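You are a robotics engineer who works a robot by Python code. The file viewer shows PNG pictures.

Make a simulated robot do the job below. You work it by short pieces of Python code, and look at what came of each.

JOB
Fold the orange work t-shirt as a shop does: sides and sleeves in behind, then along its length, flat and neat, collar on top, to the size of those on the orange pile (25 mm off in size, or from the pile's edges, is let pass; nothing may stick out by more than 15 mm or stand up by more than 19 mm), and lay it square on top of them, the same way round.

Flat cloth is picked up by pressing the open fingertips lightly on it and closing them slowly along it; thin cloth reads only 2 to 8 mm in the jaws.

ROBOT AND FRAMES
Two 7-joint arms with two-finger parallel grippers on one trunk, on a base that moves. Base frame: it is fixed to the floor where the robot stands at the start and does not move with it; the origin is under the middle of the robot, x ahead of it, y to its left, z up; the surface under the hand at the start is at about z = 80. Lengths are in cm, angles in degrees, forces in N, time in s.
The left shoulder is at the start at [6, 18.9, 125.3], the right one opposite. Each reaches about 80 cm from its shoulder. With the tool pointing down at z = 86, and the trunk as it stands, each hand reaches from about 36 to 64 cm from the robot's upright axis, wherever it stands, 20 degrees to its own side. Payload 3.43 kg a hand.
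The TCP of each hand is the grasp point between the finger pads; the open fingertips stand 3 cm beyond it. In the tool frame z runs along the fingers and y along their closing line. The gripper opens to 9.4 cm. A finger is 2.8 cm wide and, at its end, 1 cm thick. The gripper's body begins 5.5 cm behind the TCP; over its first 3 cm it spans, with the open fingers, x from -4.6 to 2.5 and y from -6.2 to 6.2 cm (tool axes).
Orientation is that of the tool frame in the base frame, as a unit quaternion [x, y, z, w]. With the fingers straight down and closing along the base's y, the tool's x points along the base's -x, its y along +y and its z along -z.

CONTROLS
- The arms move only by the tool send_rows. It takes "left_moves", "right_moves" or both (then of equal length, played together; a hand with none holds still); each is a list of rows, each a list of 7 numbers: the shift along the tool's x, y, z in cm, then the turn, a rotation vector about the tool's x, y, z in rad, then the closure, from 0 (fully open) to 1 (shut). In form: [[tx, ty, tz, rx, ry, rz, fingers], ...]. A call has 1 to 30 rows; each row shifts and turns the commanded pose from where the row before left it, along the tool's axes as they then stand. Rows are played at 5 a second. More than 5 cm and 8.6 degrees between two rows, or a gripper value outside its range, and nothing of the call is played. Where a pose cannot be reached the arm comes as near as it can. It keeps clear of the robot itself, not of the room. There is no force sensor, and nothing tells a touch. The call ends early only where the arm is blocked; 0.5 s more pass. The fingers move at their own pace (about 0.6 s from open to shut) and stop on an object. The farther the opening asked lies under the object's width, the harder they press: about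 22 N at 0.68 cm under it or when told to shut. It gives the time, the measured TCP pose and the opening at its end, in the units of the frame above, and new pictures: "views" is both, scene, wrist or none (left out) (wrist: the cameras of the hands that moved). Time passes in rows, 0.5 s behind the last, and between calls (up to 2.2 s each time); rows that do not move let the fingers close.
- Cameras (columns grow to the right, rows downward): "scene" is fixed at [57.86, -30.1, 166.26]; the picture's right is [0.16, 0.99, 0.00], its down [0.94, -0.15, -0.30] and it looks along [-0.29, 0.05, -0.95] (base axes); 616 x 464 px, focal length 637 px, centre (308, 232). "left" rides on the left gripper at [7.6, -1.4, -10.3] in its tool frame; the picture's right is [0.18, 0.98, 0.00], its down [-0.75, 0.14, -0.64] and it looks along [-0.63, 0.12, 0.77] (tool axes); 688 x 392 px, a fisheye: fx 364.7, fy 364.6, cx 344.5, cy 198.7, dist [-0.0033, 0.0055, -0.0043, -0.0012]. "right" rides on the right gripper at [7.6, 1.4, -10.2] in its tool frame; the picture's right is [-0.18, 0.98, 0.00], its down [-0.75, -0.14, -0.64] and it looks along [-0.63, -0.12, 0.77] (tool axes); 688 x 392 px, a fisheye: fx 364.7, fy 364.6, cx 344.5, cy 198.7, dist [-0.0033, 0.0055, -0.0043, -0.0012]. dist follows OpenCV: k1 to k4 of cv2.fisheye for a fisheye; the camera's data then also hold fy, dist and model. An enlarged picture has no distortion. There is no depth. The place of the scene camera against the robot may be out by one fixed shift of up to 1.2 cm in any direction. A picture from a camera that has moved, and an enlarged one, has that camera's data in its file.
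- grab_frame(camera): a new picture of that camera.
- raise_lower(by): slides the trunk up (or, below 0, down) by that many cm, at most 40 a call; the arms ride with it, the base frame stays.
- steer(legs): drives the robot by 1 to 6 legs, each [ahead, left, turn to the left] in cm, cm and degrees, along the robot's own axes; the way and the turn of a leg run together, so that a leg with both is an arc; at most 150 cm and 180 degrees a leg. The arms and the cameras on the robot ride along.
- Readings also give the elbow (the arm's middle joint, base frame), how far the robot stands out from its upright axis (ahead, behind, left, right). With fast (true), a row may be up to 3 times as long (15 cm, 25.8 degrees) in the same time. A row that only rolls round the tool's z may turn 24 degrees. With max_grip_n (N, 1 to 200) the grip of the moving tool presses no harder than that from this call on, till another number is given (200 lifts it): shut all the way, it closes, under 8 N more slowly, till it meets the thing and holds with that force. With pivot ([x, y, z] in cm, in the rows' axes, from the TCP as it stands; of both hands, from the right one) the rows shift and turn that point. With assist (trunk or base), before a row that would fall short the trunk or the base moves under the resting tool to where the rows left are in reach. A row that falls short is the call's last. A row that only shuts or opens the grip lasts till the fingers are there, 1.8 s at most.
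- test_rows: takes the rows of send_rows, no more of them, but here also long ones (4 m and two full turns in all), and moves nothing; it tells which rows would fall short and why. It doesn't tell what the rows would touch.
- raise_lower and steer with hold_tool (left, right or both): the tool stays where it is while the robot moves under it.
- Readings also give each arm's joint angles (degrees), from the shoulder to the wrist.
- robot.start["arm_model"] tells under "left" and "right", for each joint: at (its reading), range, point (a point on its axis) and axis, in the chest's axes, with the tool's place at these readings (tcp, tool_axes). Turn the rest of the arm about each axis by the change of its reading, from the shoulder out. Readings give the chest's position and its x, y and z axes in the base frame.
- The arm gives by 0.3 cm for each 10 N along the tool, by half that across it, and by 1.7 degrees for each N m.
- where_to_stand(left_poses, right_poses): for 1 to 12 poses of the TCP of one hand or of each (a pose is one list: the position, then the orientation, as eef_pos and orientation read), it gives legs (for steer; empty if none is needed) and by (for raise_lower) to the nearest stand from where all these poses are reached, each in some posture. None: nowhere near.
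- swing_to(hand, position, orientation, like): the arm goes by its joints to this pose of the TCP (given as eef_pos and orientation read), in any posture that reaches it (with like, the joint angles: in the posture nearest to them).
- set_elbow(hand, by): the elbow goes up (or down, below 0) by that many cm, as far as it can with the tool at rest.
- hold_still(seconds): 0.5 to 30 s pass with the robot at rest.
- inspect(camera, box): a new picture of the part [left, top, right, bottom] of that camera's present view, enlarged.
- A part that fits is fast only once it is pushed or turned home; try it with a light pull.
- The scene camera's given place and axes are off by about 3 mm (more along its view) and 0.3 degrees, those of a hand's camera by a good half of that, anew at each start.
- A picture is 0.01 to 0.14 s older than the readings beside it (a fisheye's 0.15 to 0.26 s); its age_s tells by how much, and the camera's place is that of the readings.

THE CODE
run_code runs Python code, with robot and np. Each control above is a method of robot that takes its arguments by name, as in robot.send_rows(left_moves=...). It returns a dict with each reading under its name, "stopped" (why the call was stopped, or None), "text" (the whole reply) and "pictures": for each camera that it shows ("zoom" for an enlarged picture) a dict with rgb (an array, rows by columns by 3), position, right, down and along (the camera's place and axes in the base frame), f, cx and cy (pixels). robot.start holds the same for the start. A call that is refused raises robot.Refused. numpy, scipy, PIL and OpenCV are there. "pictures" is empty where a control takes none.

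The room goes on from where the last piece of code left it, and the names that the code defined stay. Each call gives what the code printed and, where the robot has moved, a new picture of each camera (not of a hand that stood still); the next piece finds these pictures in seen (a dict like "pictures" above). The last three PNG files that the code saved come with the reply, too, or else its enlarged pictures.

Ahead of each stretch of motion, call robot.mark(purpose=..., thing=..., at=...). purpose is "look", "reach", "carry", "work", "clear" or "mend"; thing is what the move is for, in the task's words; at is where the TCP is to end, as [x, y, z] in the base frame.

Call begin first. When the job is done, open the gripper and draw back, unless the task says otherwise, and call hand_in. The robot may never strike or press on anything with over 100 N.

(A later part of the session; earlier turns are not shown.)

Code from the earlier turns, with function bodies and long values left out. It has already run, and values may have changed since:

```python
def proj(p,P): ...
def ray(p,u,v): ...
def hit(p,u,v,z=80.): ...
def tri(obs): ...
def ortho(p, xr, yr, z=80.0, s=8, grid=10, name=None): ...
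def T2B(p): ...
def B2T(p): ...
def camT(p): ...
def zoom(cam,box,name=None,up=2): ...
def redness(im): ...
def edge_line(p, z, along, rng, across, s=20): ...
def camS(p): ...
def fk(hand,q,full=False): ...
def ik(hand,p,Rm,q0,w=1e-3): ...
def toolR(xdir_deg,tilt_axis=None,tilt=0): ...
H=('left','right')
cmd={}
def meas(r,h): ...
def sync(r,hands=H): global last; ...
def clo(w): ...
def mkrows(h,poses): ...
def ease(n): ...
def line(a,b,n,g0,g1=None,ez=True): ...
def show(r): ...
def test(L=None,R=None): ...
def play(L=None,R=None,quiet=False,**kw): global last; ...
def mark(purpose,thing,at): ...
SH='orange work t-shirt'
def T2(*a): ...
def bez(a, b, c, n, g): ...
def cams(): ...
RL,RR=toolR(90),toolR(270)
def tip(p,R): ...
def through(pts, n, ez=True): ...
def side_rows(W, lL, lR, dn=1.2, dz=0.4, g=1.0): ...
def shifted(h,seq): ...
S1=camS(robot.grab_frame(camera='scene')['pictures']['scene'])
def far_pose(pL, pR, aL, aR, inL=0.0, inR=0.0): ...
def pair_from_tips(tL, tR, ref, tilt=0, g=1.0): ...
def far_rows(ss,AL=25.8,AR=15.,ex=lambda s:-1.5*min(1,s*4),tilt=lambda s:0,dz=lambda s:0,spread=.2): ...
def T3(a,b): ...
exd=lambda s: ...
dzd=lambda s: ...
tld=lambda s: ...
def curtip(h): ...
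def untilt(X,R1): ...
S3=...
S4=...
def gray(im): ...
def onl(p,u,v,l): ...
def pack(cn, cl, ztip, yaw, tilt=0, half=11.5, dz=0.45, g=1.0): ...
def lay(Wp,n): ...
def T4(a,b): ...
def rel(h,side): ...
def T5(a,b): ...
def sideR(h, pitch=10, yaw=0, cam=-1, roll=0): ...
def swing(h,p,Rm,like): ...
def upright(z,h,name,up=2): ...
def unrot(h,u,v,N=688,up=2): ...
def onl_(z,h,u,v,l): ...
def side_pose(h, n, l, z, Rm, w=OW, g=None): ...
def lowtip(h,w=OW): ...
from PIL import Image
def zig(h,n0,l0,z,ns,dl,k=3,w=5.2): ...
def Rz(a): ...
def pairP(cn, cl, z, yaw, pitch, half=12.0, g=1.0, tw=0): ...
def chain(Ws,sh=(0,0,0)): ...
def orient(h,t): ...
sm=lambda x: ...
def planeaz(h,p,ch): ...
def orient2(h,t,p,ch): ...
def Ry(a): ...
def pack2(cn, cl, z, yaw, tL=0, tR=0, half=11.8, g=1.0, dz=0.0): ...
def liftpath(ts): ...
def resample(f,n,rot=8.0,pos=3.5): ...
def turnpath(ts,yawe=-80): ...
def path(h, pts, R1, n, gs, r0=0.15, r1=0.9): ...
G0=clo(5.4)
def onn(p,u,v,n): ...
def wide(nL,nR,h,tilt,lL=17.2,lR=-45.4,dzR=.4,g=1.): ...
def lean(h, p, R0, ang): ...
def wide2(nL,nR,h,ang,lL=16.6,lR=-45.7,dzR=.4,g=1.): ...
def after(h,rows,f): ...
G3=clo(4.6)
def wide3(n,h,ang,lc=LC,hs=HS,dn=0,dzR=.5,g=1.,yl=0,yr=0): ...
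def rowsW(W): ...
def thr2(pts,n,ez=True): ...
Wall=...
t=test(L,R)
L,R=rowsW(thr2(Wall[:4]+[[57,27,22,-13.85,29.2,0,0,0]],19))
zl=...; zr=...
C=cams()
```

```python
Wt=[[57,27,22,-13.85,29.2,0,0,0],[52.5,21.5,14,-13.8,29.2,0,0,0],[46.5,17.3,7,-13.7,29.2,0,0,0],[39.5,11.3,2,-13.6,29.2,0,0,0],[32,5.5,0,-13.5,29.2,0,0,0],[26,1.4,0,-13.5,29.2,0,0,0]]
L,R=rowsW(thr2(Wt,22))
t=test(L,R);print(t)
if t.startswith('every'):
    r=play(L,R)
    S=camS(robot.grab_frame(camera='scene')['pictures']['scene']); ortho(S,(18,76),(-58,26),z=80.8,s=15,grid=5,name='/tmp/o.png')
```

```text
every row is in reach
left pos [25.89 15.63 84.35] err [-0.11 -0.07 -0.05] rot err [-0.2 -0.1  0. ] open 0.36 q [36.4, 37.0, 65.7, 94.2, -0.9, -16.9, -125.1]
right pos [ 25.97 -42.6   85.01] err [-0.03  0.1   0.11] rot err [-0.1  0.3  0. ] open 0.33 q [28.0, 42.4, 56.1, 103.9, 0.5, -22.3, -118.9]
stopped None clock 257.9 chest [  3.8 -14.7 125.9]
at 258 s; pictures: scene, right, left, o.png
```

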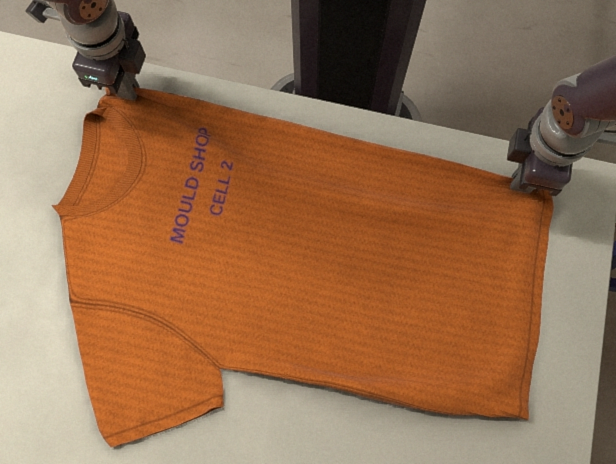

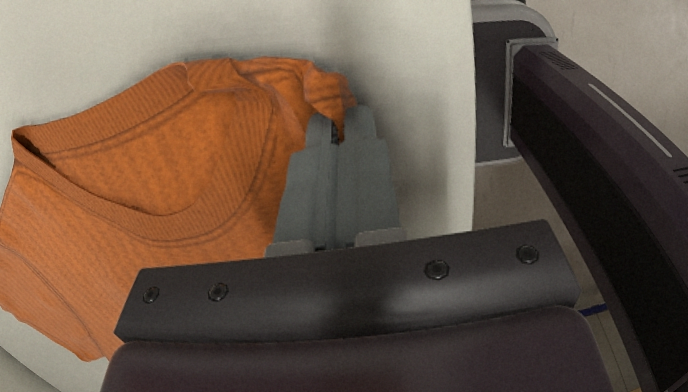

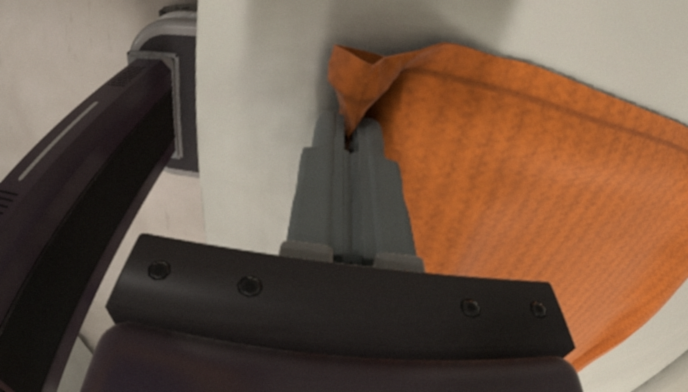

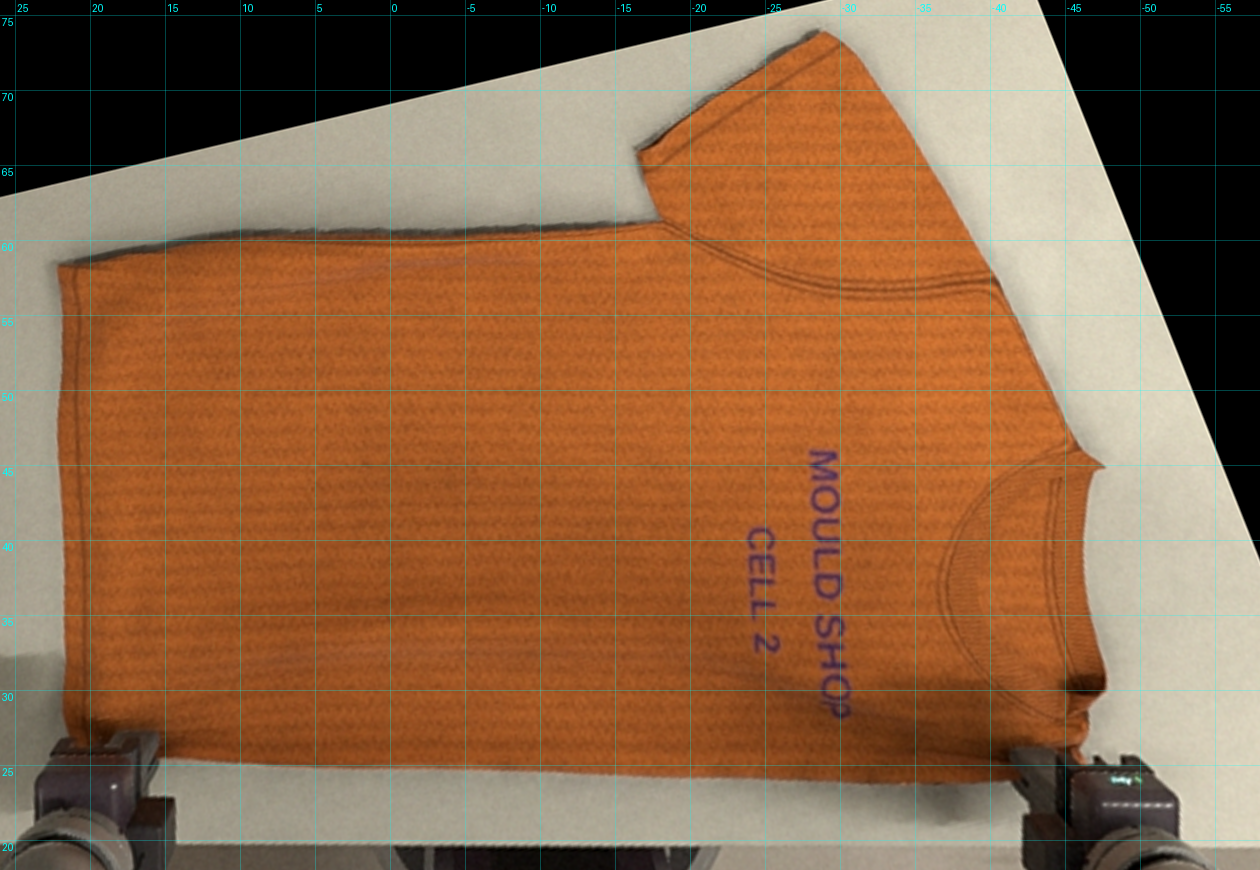

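```python
seq=[([-.4,0,0],1.3),([-.9,0,0],2.2),([-1.4,0,0],3.2),([-2.1,0,0],4.2),([-2.9,0,.1],4.8),([-3.6,0,.5],5.4),([-3.9,0,1.6],5.4)]
oL=shifted('left',seq); oR=shifted('right',seq)
tl,tr=curtip('left'),curtip('right')
L=after('left',oL,lambda:path('left',[tl+[-3.3,0,4],tl+[1,.8,8.5],[38,20,92],[50,22,90]],RL,15,[G0]))
R=after('right',oR,lambda:path('right',[tr+[-3.3,0,4],tr+[1,-.3,8.5],[38,-43.5,92.5],[50.5,-44,90.5]],RR,15,[G0]))
t=test(L,R);print(t)
if t.startswith('every'):
    mark('clear',SH,R[-1][0])
    r=play(L,R)
    C={k:camT(robot.grab_frame(camera=k)['pictures'][k]) for k in H}
    a=ortho(C['left'],(20,66),(4,28),z=80.5,s=22,grid=2); b=ortho(C['right'],(20,66),(-52,-28),z=80.9,s=22,grid=2)
    Image.fromarray(np.hstack([a,b])).save('/tmp/o2.png')
    S=camS(robot.grab_frame(camera='scene')['pictures']['scene']); ortho(S,(18,76),(-58,26),z=80.6,s=15,grid=5,name='/tmp/o.png')
```

```text
every row is in reach
left pos [49.9  22.04 93.05] err [-0.1   0.04  0.05] rot err [-0.1  0.2  0.2] open 5.34 q [24.6, 48.9, 29.9, 73.7, 0.0, 27.5, -114.1]
right pos [ 50.45 -43.96  93.5 ] err [-0.05  0.04  0.  ] rot err [-0.1  0.3  0. ] open 5.43 q [13.7, 48.4, 25.7, 82.4, -0.3, 23.7, -103.9]
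stopped None clock 264.6 chest [  3.9 -14.7 126. ]
at 265 s; pictures: scene, right, left, o2.png, o.png
```

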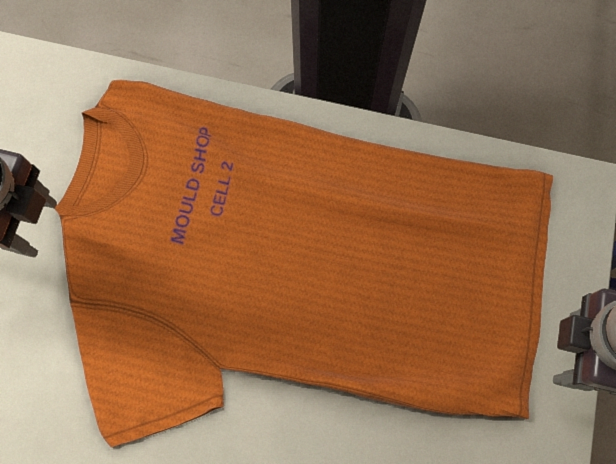

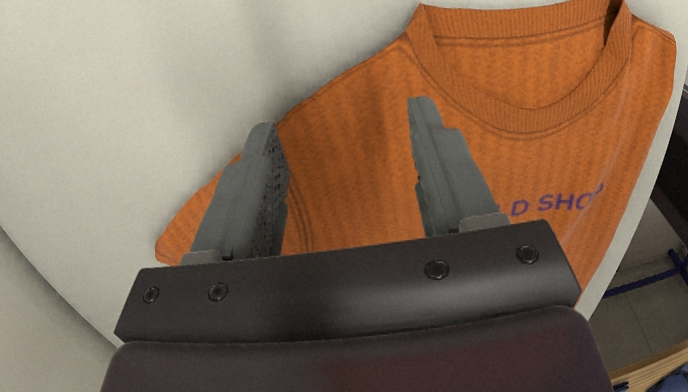

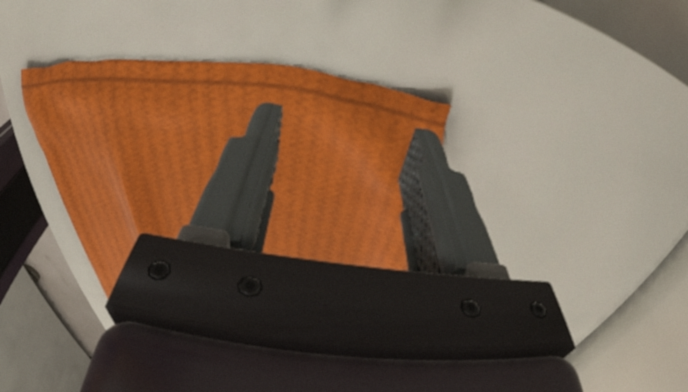

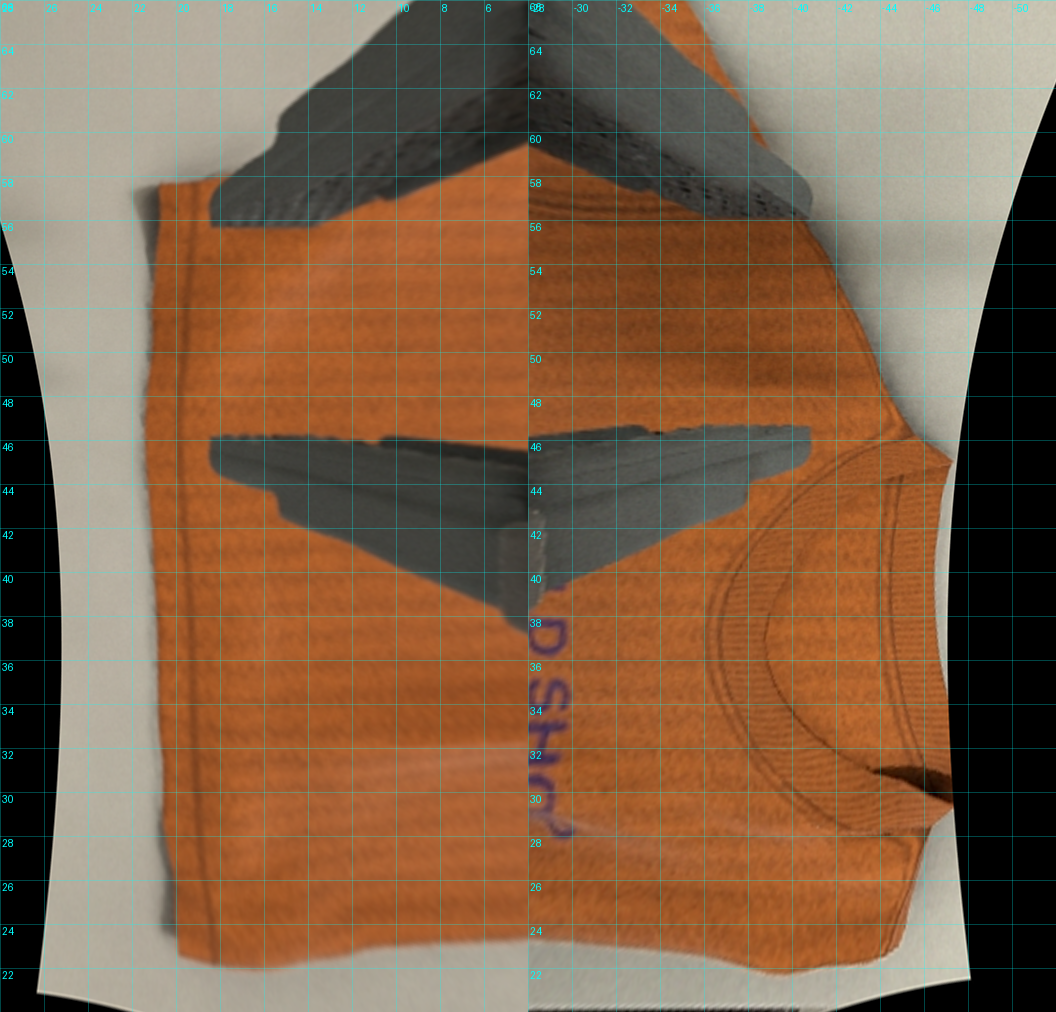

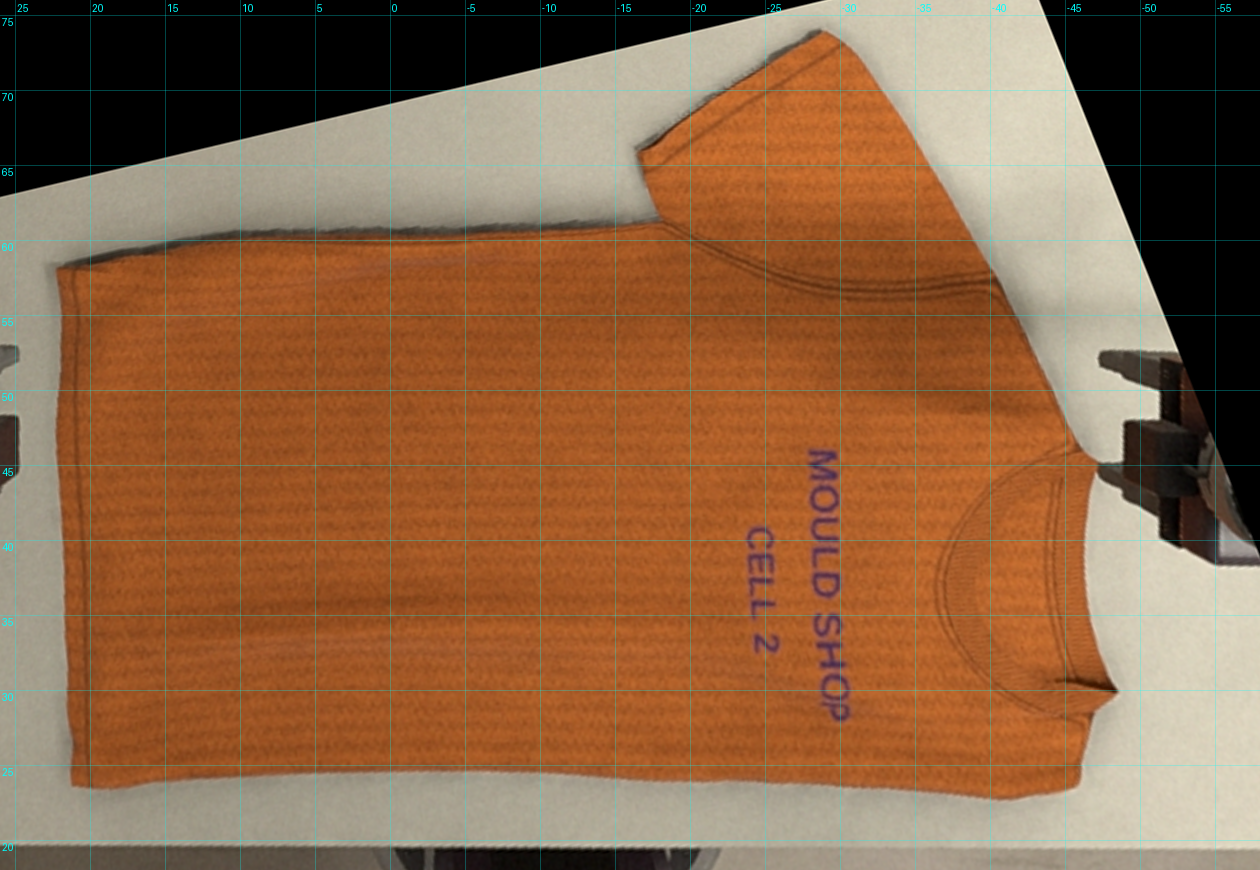

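```python
zl=zoom('left',[360,40,500,180],'/tmp/z1.png',2)
zl2=zoom('left',[10,20,250,140],'/tmp/z2.png',2)
zs=robot.inspect(camera='scene',box=[380,330,560,464])['pictures']['zoom']; Image.fromarray(zs['rgb']).resize((zs['rgb'].shape[1]*2,zs['rgb'].shape[0]*2),Image.LANCZOS).save('/tmp/z3.png')
```

```text
at 265 s; pictures: z1.png, z2.png, z3.png
```

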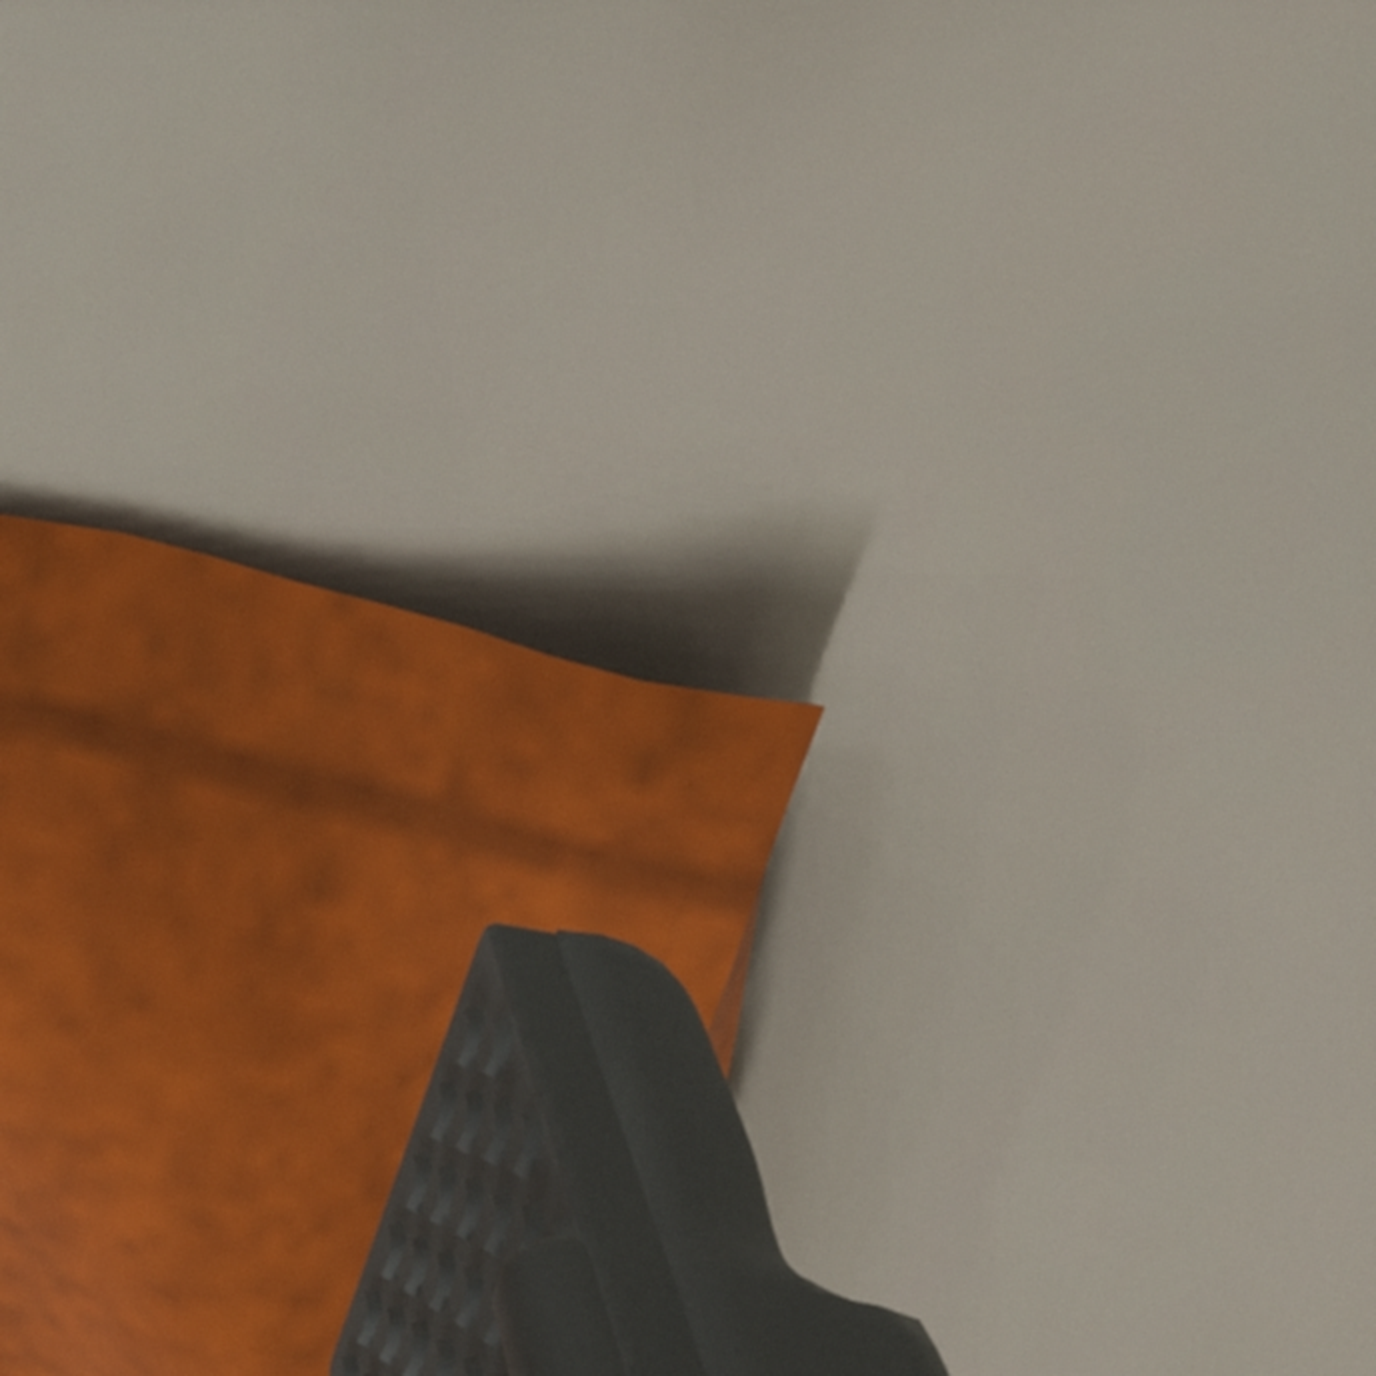

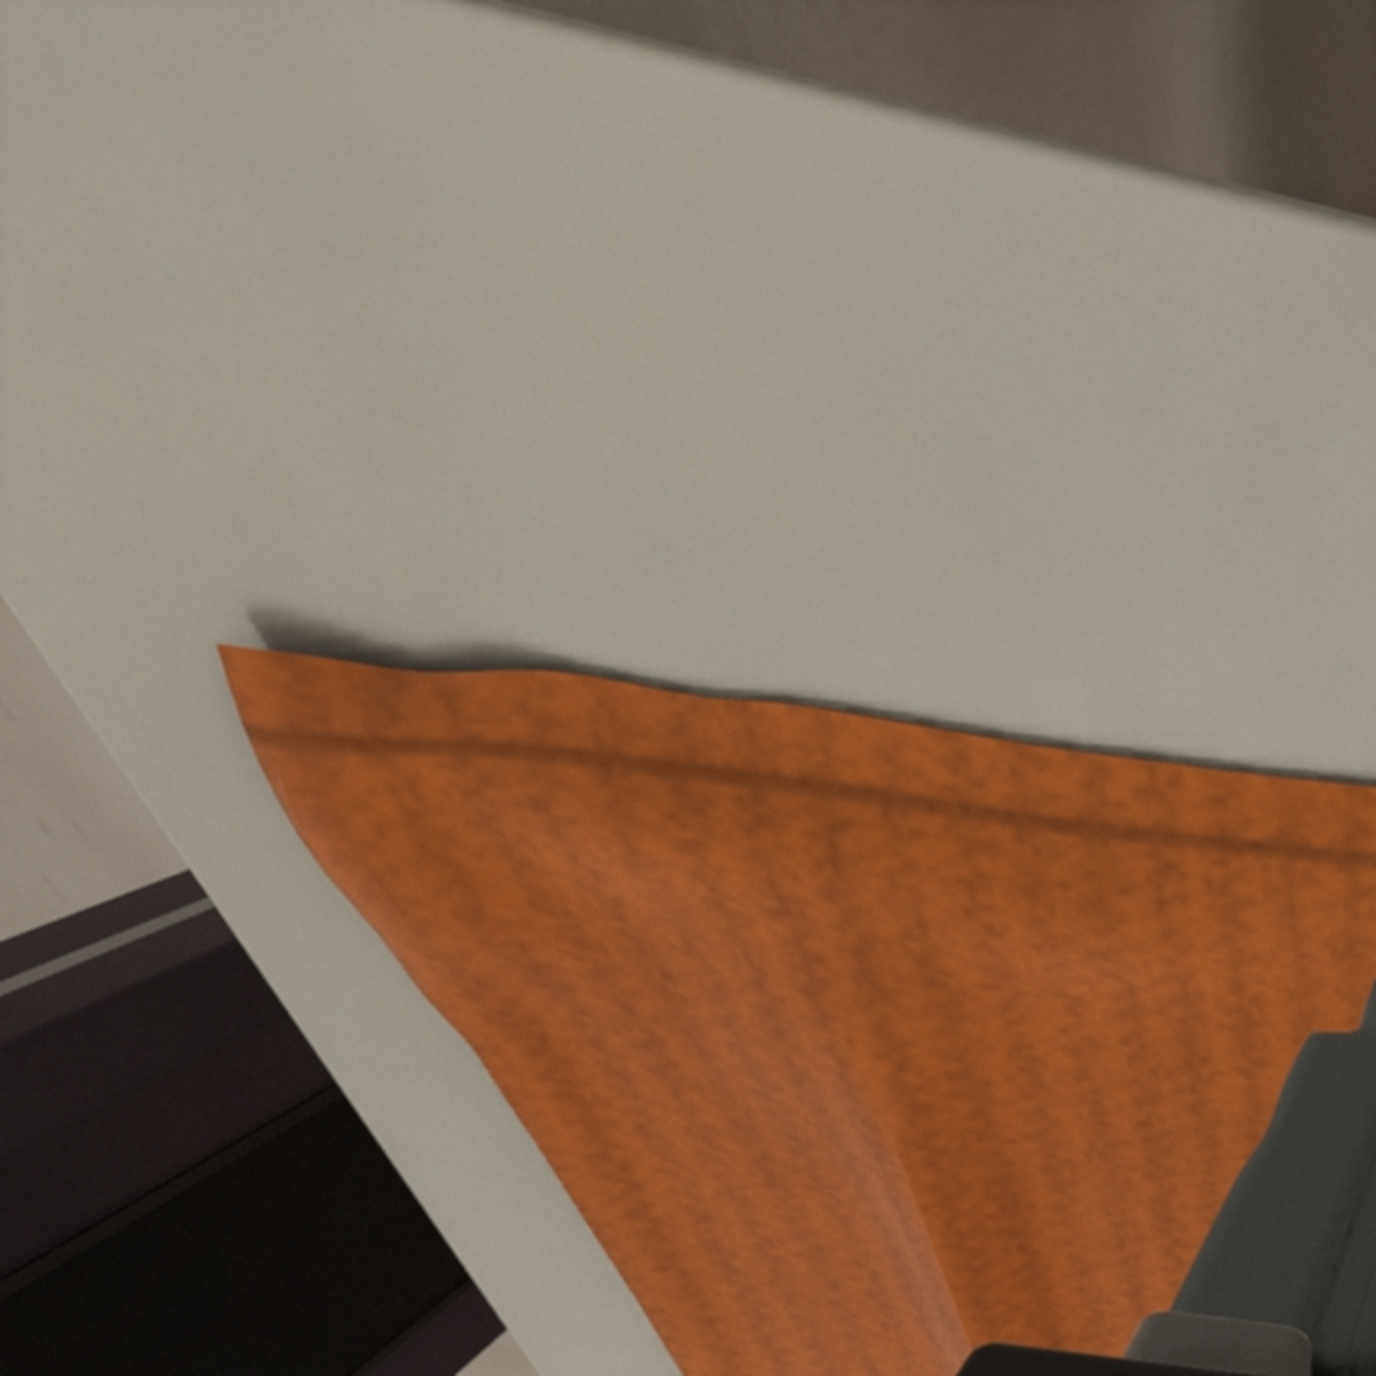

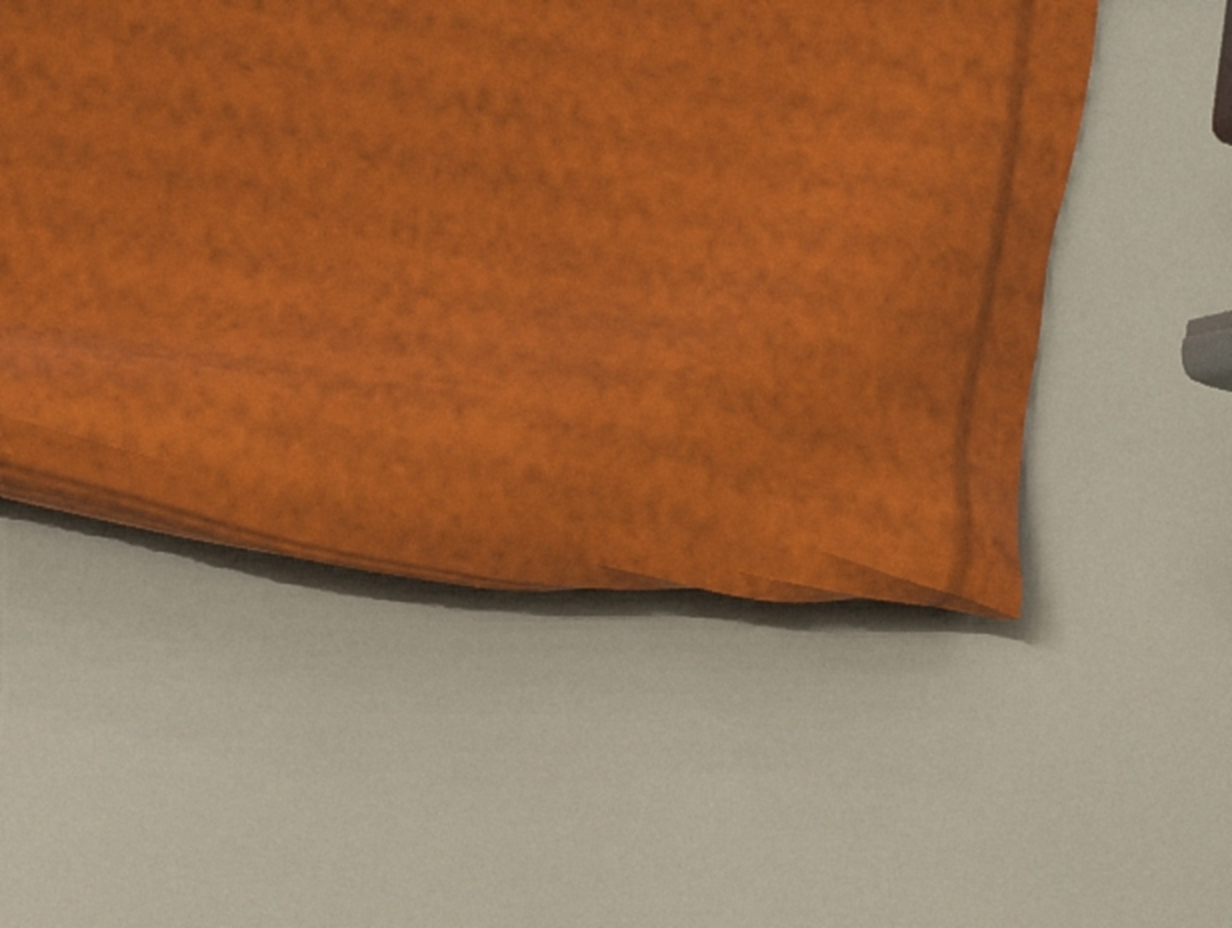

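```python
def edges(p,ls,z=81.2,nr=(18,76)):
    im=ortho(p,nr,(min(ls)-1,max(ls)+1),z=z,s=10,grid=0).astype(float)
    m=(im[...,0]-im[...,2])/(im[...,0]+im[...,2]+1)>.36
    out=[]
    for l in ls:
        c=int((max(ls)+1-l)*10); idx=np.where(m[:,c-2:c+3].mean(1)>.5)[0]
        out.append((l,round(nr[1]-idx.max()/10-.1,1),round(nr[1]-idx.min()/10,1)) if len(idx) else (l,None,None))
    return out
print('first try, after near fold',edges(S1,[7,0,-10,-20,-30,-40,-50,-55]))
print('first try, after far fold',edges(S3,[7,0,-10,-20,-30,-40,-50]))
print('first try, before pick-up',edges(S4,[7,0,-10,-40,-50]))
print('now',edges(S,[20.5,18,15,10,5,0,-5,-10,-15,-20,-25,-30,-35,-38,-41,-44]))
print(curtip('left'),curtip('right'))
```

```text
first try, after near fold [(7, np.float64(21.9), np.float64(61.4)), (0, np.float64(26.4), np.float64(69.1)), (-10, np.float64(26.7), np.float64(71.5)), (-20, np.float64(19.5), np.float64(65.5)), (-30, np.float64(26.7), np.float64(65.5)), (-40, np.float64(26.6), np.float64(65.4)), (-50, np.float64(26.3), np.float64(58.4)), (-55, np.float64(25.7), np.float64(45.8))]
first try, after far fold [(7, np.float64(26.4), np.float64(47.3)), (0, np.float64(26.7), np.float64(54.8)), (-10, np.float64(26.8), np.float64(54.6)), (-20, np.float64(19.0), np.float64(54.5)), (-30, np.float64(26.7), np.float64(54.6)), (-40, np.float64(26.7), np.float64(54.6)), (-50, np.float64(26.5), np.float64(54.6))]
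first try, before pick-up [(7, np.float64(26.5), np.float64(54.4)), (0, np.float64(26.7), np.float64(54.9)), (-10, np.float64(26.8), np.float64(54.6)), (-40, np.float64(38.4), np.float64(54.6)), (-50, np.float64(26.5), np.float64(54.6))]
now [(20.5, np.float64(23.9), np.float64(58.4)), (18, np.float64(23.8), np.float64(59.0)), (15, np.float64(24.2), np.float64(59.3)), (10, np.float64(24.6), np.float64(60.2)), (5, np.float64(24.8), np.float64(60.3)), (0, np.float64(24.9), np.float64(60.4)), (-5, np.float64(25.0), np.float64(60.4)), (-10, np.float64(19.4), np.float64(60.7)), (-15, np.float64(24.5), np.float64(61.0)), (-20, np.float64(24.3), np.float64(68.5)), (-25, np.float64(24.2), np.float64(71.7)), (-30, np.float64(23.9), np.float64(73.1)), (-35, np.float64(23.6), np.float64(66.1)), (-38, np.float64(23.3), np.float64(61.1)), (-41, np.float64(23.1), np.float64(55.7)), (-44, np.float64(23.5), np.float64(49.6))]
[50. 22. 90.] [ 50.5 -44.   90.5]
at 265 s; pictures: none, as the robot has not moved
```

```python
pL=np.array([49.0,18.3,80.4]);pR=np.array([48.9,-40.2,80.95])
def far_rows2(ss,AL=15.,AR=25.8,ex=lambda s:-1.5*min(1,s*4),tilt=lambda s:0,dz=lambda s:0,spread=.15,sh=np.zeros(3),rise=True):
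    L=[];R=[]
    for s_ in ss:
        sp=np.array([0,spread*(min(1,s_*5) if rise else 1),0])
        tL,tR=far_pose(pL+sp,pR-sp,max(AL*s_,1e-3),max(AR*s_,1e-3),ex(s_),ex(s_))
        a,b=pair_from_tips(tL+[0,0,dz(s_)]+sh,tR+[0,0,dz(s_)]+sh,pL-pR,tilt(s_)); L.append(a);R.append(b)
    return L,R
for db in (0,5,9):
    L,R=far_rows2([0,.25,.5,.75,1,.5,0],tilt=lambda s:8*s,sh=np.array([db,0,0]))
    print(db,test(L,R)[:500])
L,R=far_rows2([1]); print(L[0][0]+3*L[0][1][:,2],R[0][0]+3*R[0][1][:,2])
```

```text
0 every row is in reach
5 every row is in reach
9 every row is in reach
[35.97320234 20.86483154 95.14873083] [ 25.4319994  -35.99963935 106.31781703]
at 265 s; pictures: scene
```

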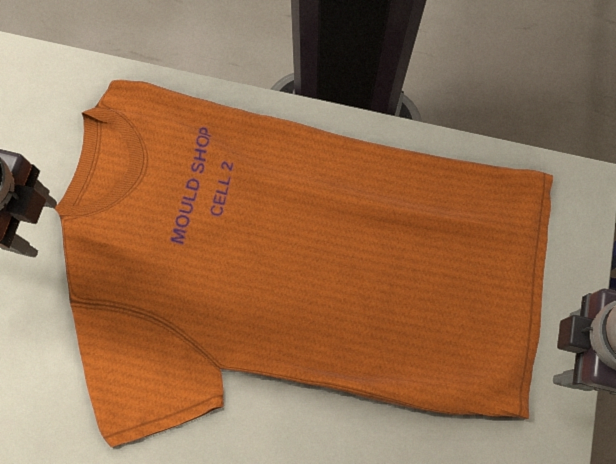

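```python
L=bez(cmd['left'],([51.1,18.3,83.25],RL),[51.1,18.3,88.5],9,G3)
R=bez(cmd['right'],([51.0,-40.2,83.72],RR),[51.0,-40.2,89],9,G3)
t=test(L,R);print(t)
if t.startswith('every'):
    mark('reach',SH,R[-1][0])
    r=play(L,R)
    C={k:camT(robot.grab_frame(camera=k)['pictures'][k]) for k in H}
    a=ortho(C['left'],(38,64),(8,26),z=80.5,s=32,grid=2); b=ortho(C['right'],(38,64),(-50,-32),z=80.9,s=32,grid=2)
    Image.fromarray(np.hstack([a,b])).save('/tmp/o2.png')
```

```text
every row is in reach
left pos [51.04 18.31 83.53] err [-0.06  0.01  0.28] rot err [-0.5 -0.2  0.2] open 4.56 q [19.7, 65.4, 29.6, 62.5, 1.4, 22.4, -110.5]
right pos [ 50.9  -40.18  83.95] err [-0.1   0.02  0.23] rot err [-0.1  0.2  0. ] open 4.62 q [8.5, 64.5, 26.3, 71.0, -0.3, 18.3, -98.6]
stopped None clock 266.8 chest [  3.7 -14.7 126. ]
at 267 s; pictures: scene, right, left, o2.png
```

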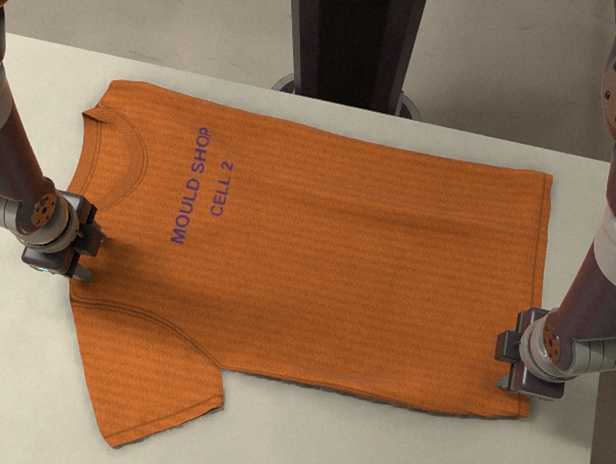

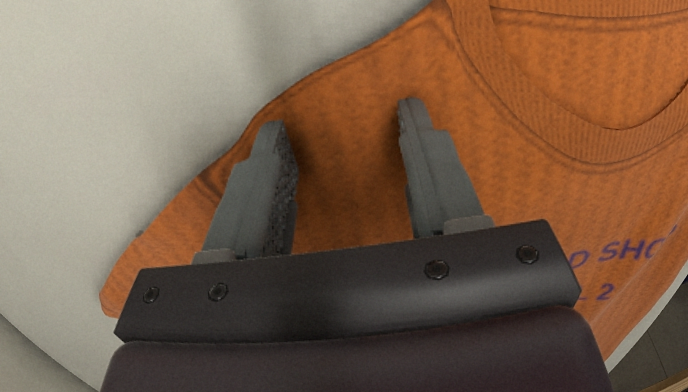

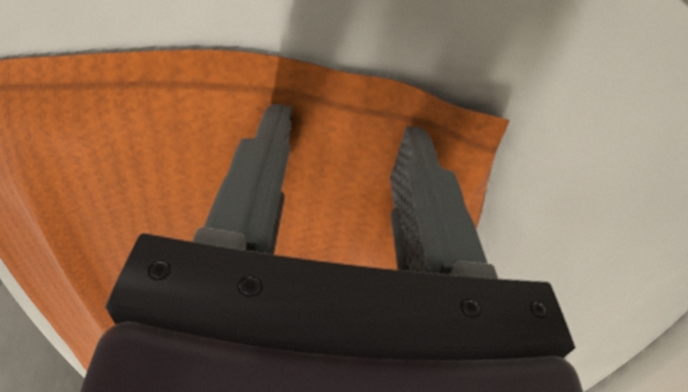

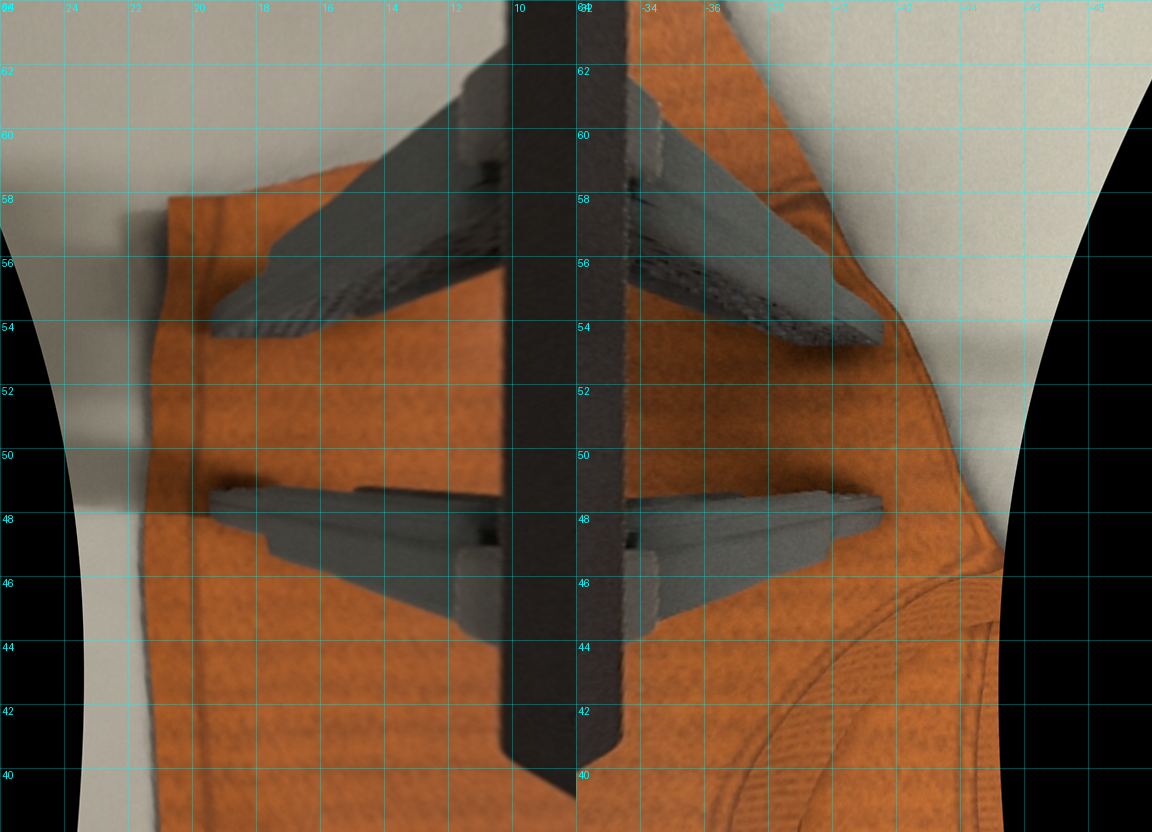

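```python
ws=[4.1,3.6,3.1,2.6,2.1,1.6,1.1,0.6,0,0]
seq=[([-(4.6-max(w,.45))/2,0,0],w) for w in ws]
r=play(shifted('left',seq),shifted('right',[([d[0],0,-.03],w) for d,w in seq]))
pL=curtip('left')+[0,0,.2]; pR=curtip('right')+[0,0,.2]; print(pL,pR)
if min(r['left_opening'],r['right_opening'])>.25:
    L,R=far_rows2(ease(18),tilt=lambda s:8*s)
    t=test(L,R);print(t)
    if t.startswith('every'):
        mark('work',SH+': fold the far side and sleeve in behind',R[-1][0])
        r=play(L,R)
        zs=robot.inspect(camera='scene',box=[0,20,616,330])['pictures']['zoom']; Image.fromarray(zs['rgb']).resize((zs['rgb'].shape[1]*2,zs['rgb'].shape[0]*2),Image.LANCZOS).save('/tmp/z3.png')
        zl=zoom('left',[170,0,520,200],'/tmp/z1.png',1); zr=zoom('right',[170,0,520,200],'/tmp/z2.png',1)
```

```text
left pos [49.16 18.34 83.54] err [0.13 0.04 0.29] rot err [-0.1 -0.5  0.2] open 0.45 q [20.5, 62.2, 32.5, 66.6, 1.1, 18.2, -111.0]
right pos [ 48.93 -40.16  83.94] err [0.01 0.04 0.25] rot err [-0.1 -0.2  0. ] open 0.63 q [8.9, 61.4, 29.2, 75.2, -0.7, 13.8, -98.7]
stopped None clock 274.2 chest [  3.8 -14.7 125.9]
[49.025 18.3   80.45 ] [ 48.925 -40.2    80.89 ]
every row is in reach
left pos [36.43 21.36 98.12] err [-0.08  0.04 -0.  ] rot err [-0.1 -0.   0.3] open 0.42 q [34.5, 30.5, 36.6, 93.7, 3.5, 32.1, -138.1]
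right pos [ 25.99 -35.34 109.29] err [0.02 0.21 0.11] rot err [-0.2  0.3 -0. ] open 0.54 q [-4.5, -7.6, 36.1, 133.9, -16.8, 29.3, -59.3]
stopped None clock 278.4 chest [  3.8 -14.6 126. ]
at 280 s; pictures: scene, right, left, z3.png, z1.png, z2.png
```

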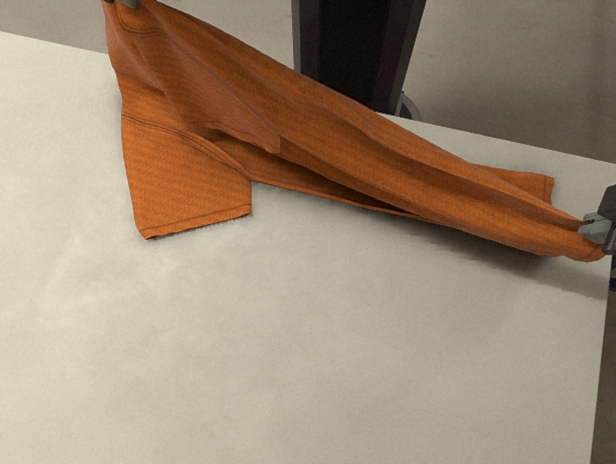

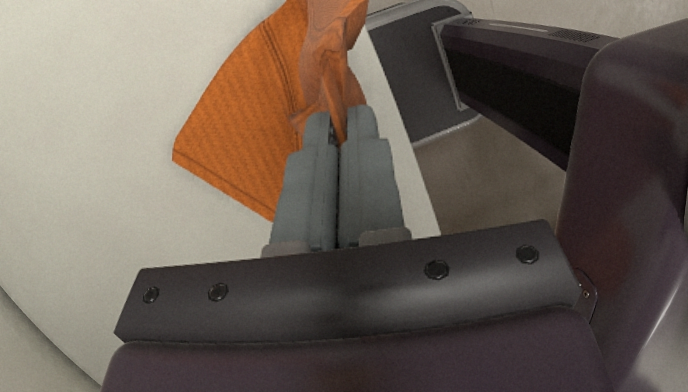

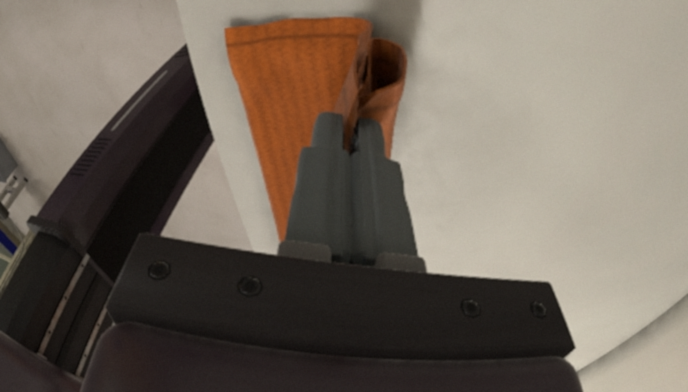

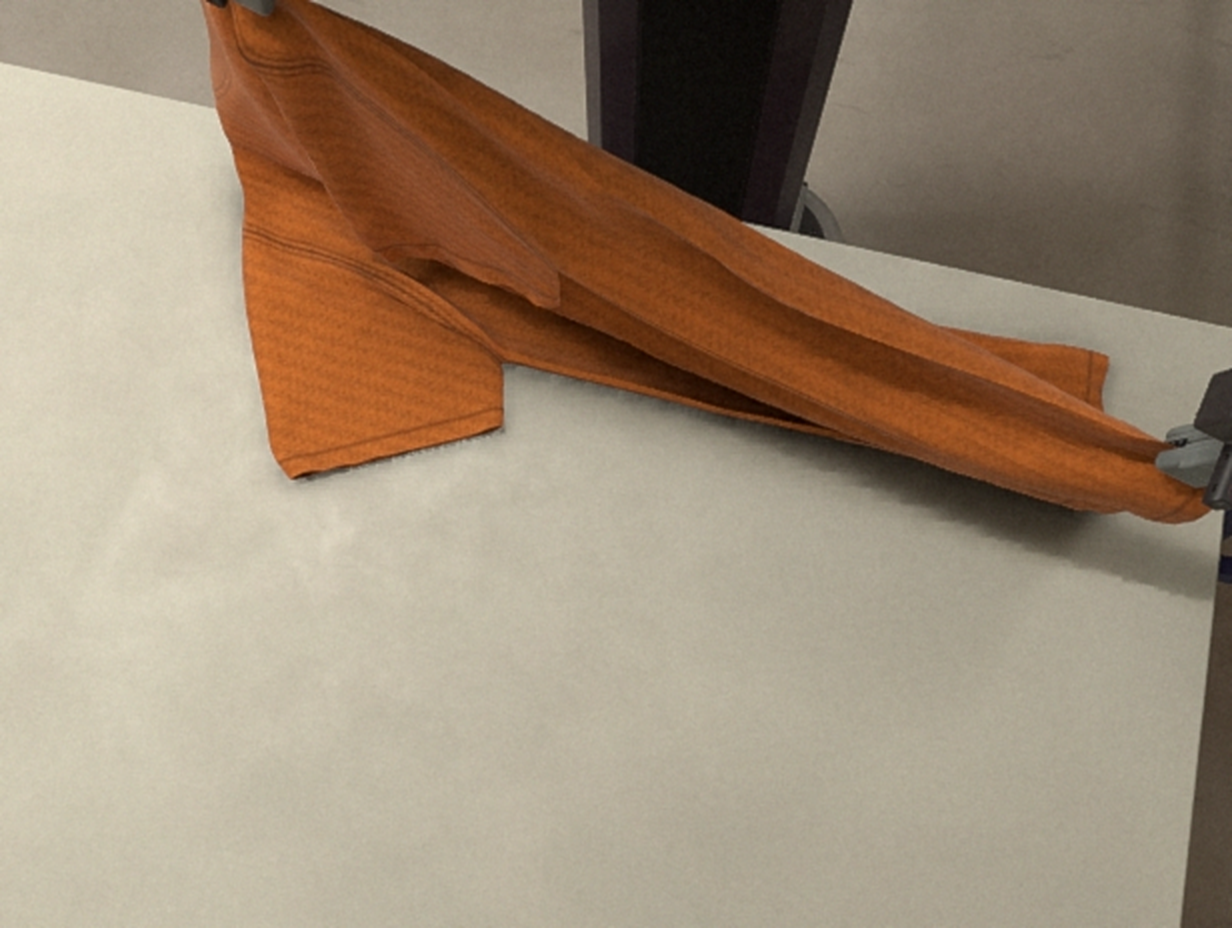

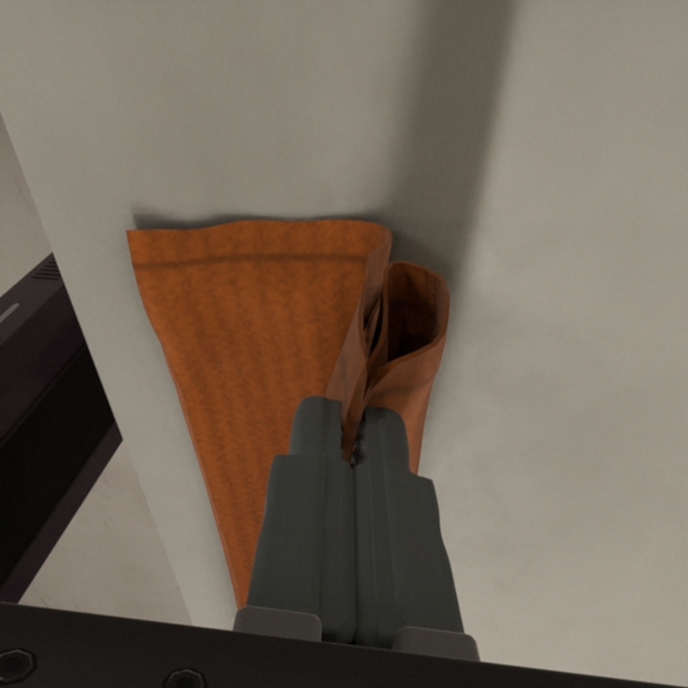

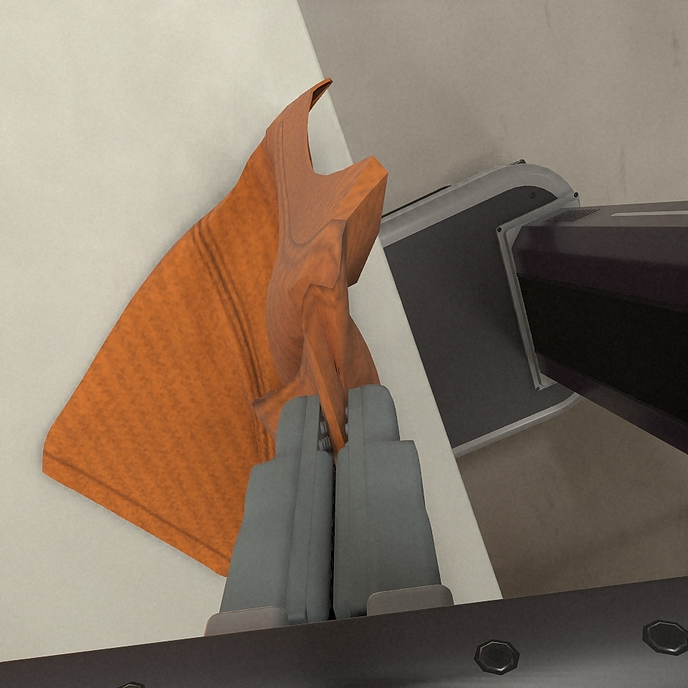

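```python
zl=zoom('left',[320,10,430,120],'/tmp/z1.png',2)
zs=robot.inspect(camera='scene',box=[456,170,616,290])['pictures']['zoom']; Image.fromarray(zs['rgb']).resize((zs['rgb'].shape[1]*2,zs['rgb'].shape[0]*2),Image.LANCZOS).save('/tmp/z3.png')
```

```text
at 280 s; pictures: z1.png, z3.png
```

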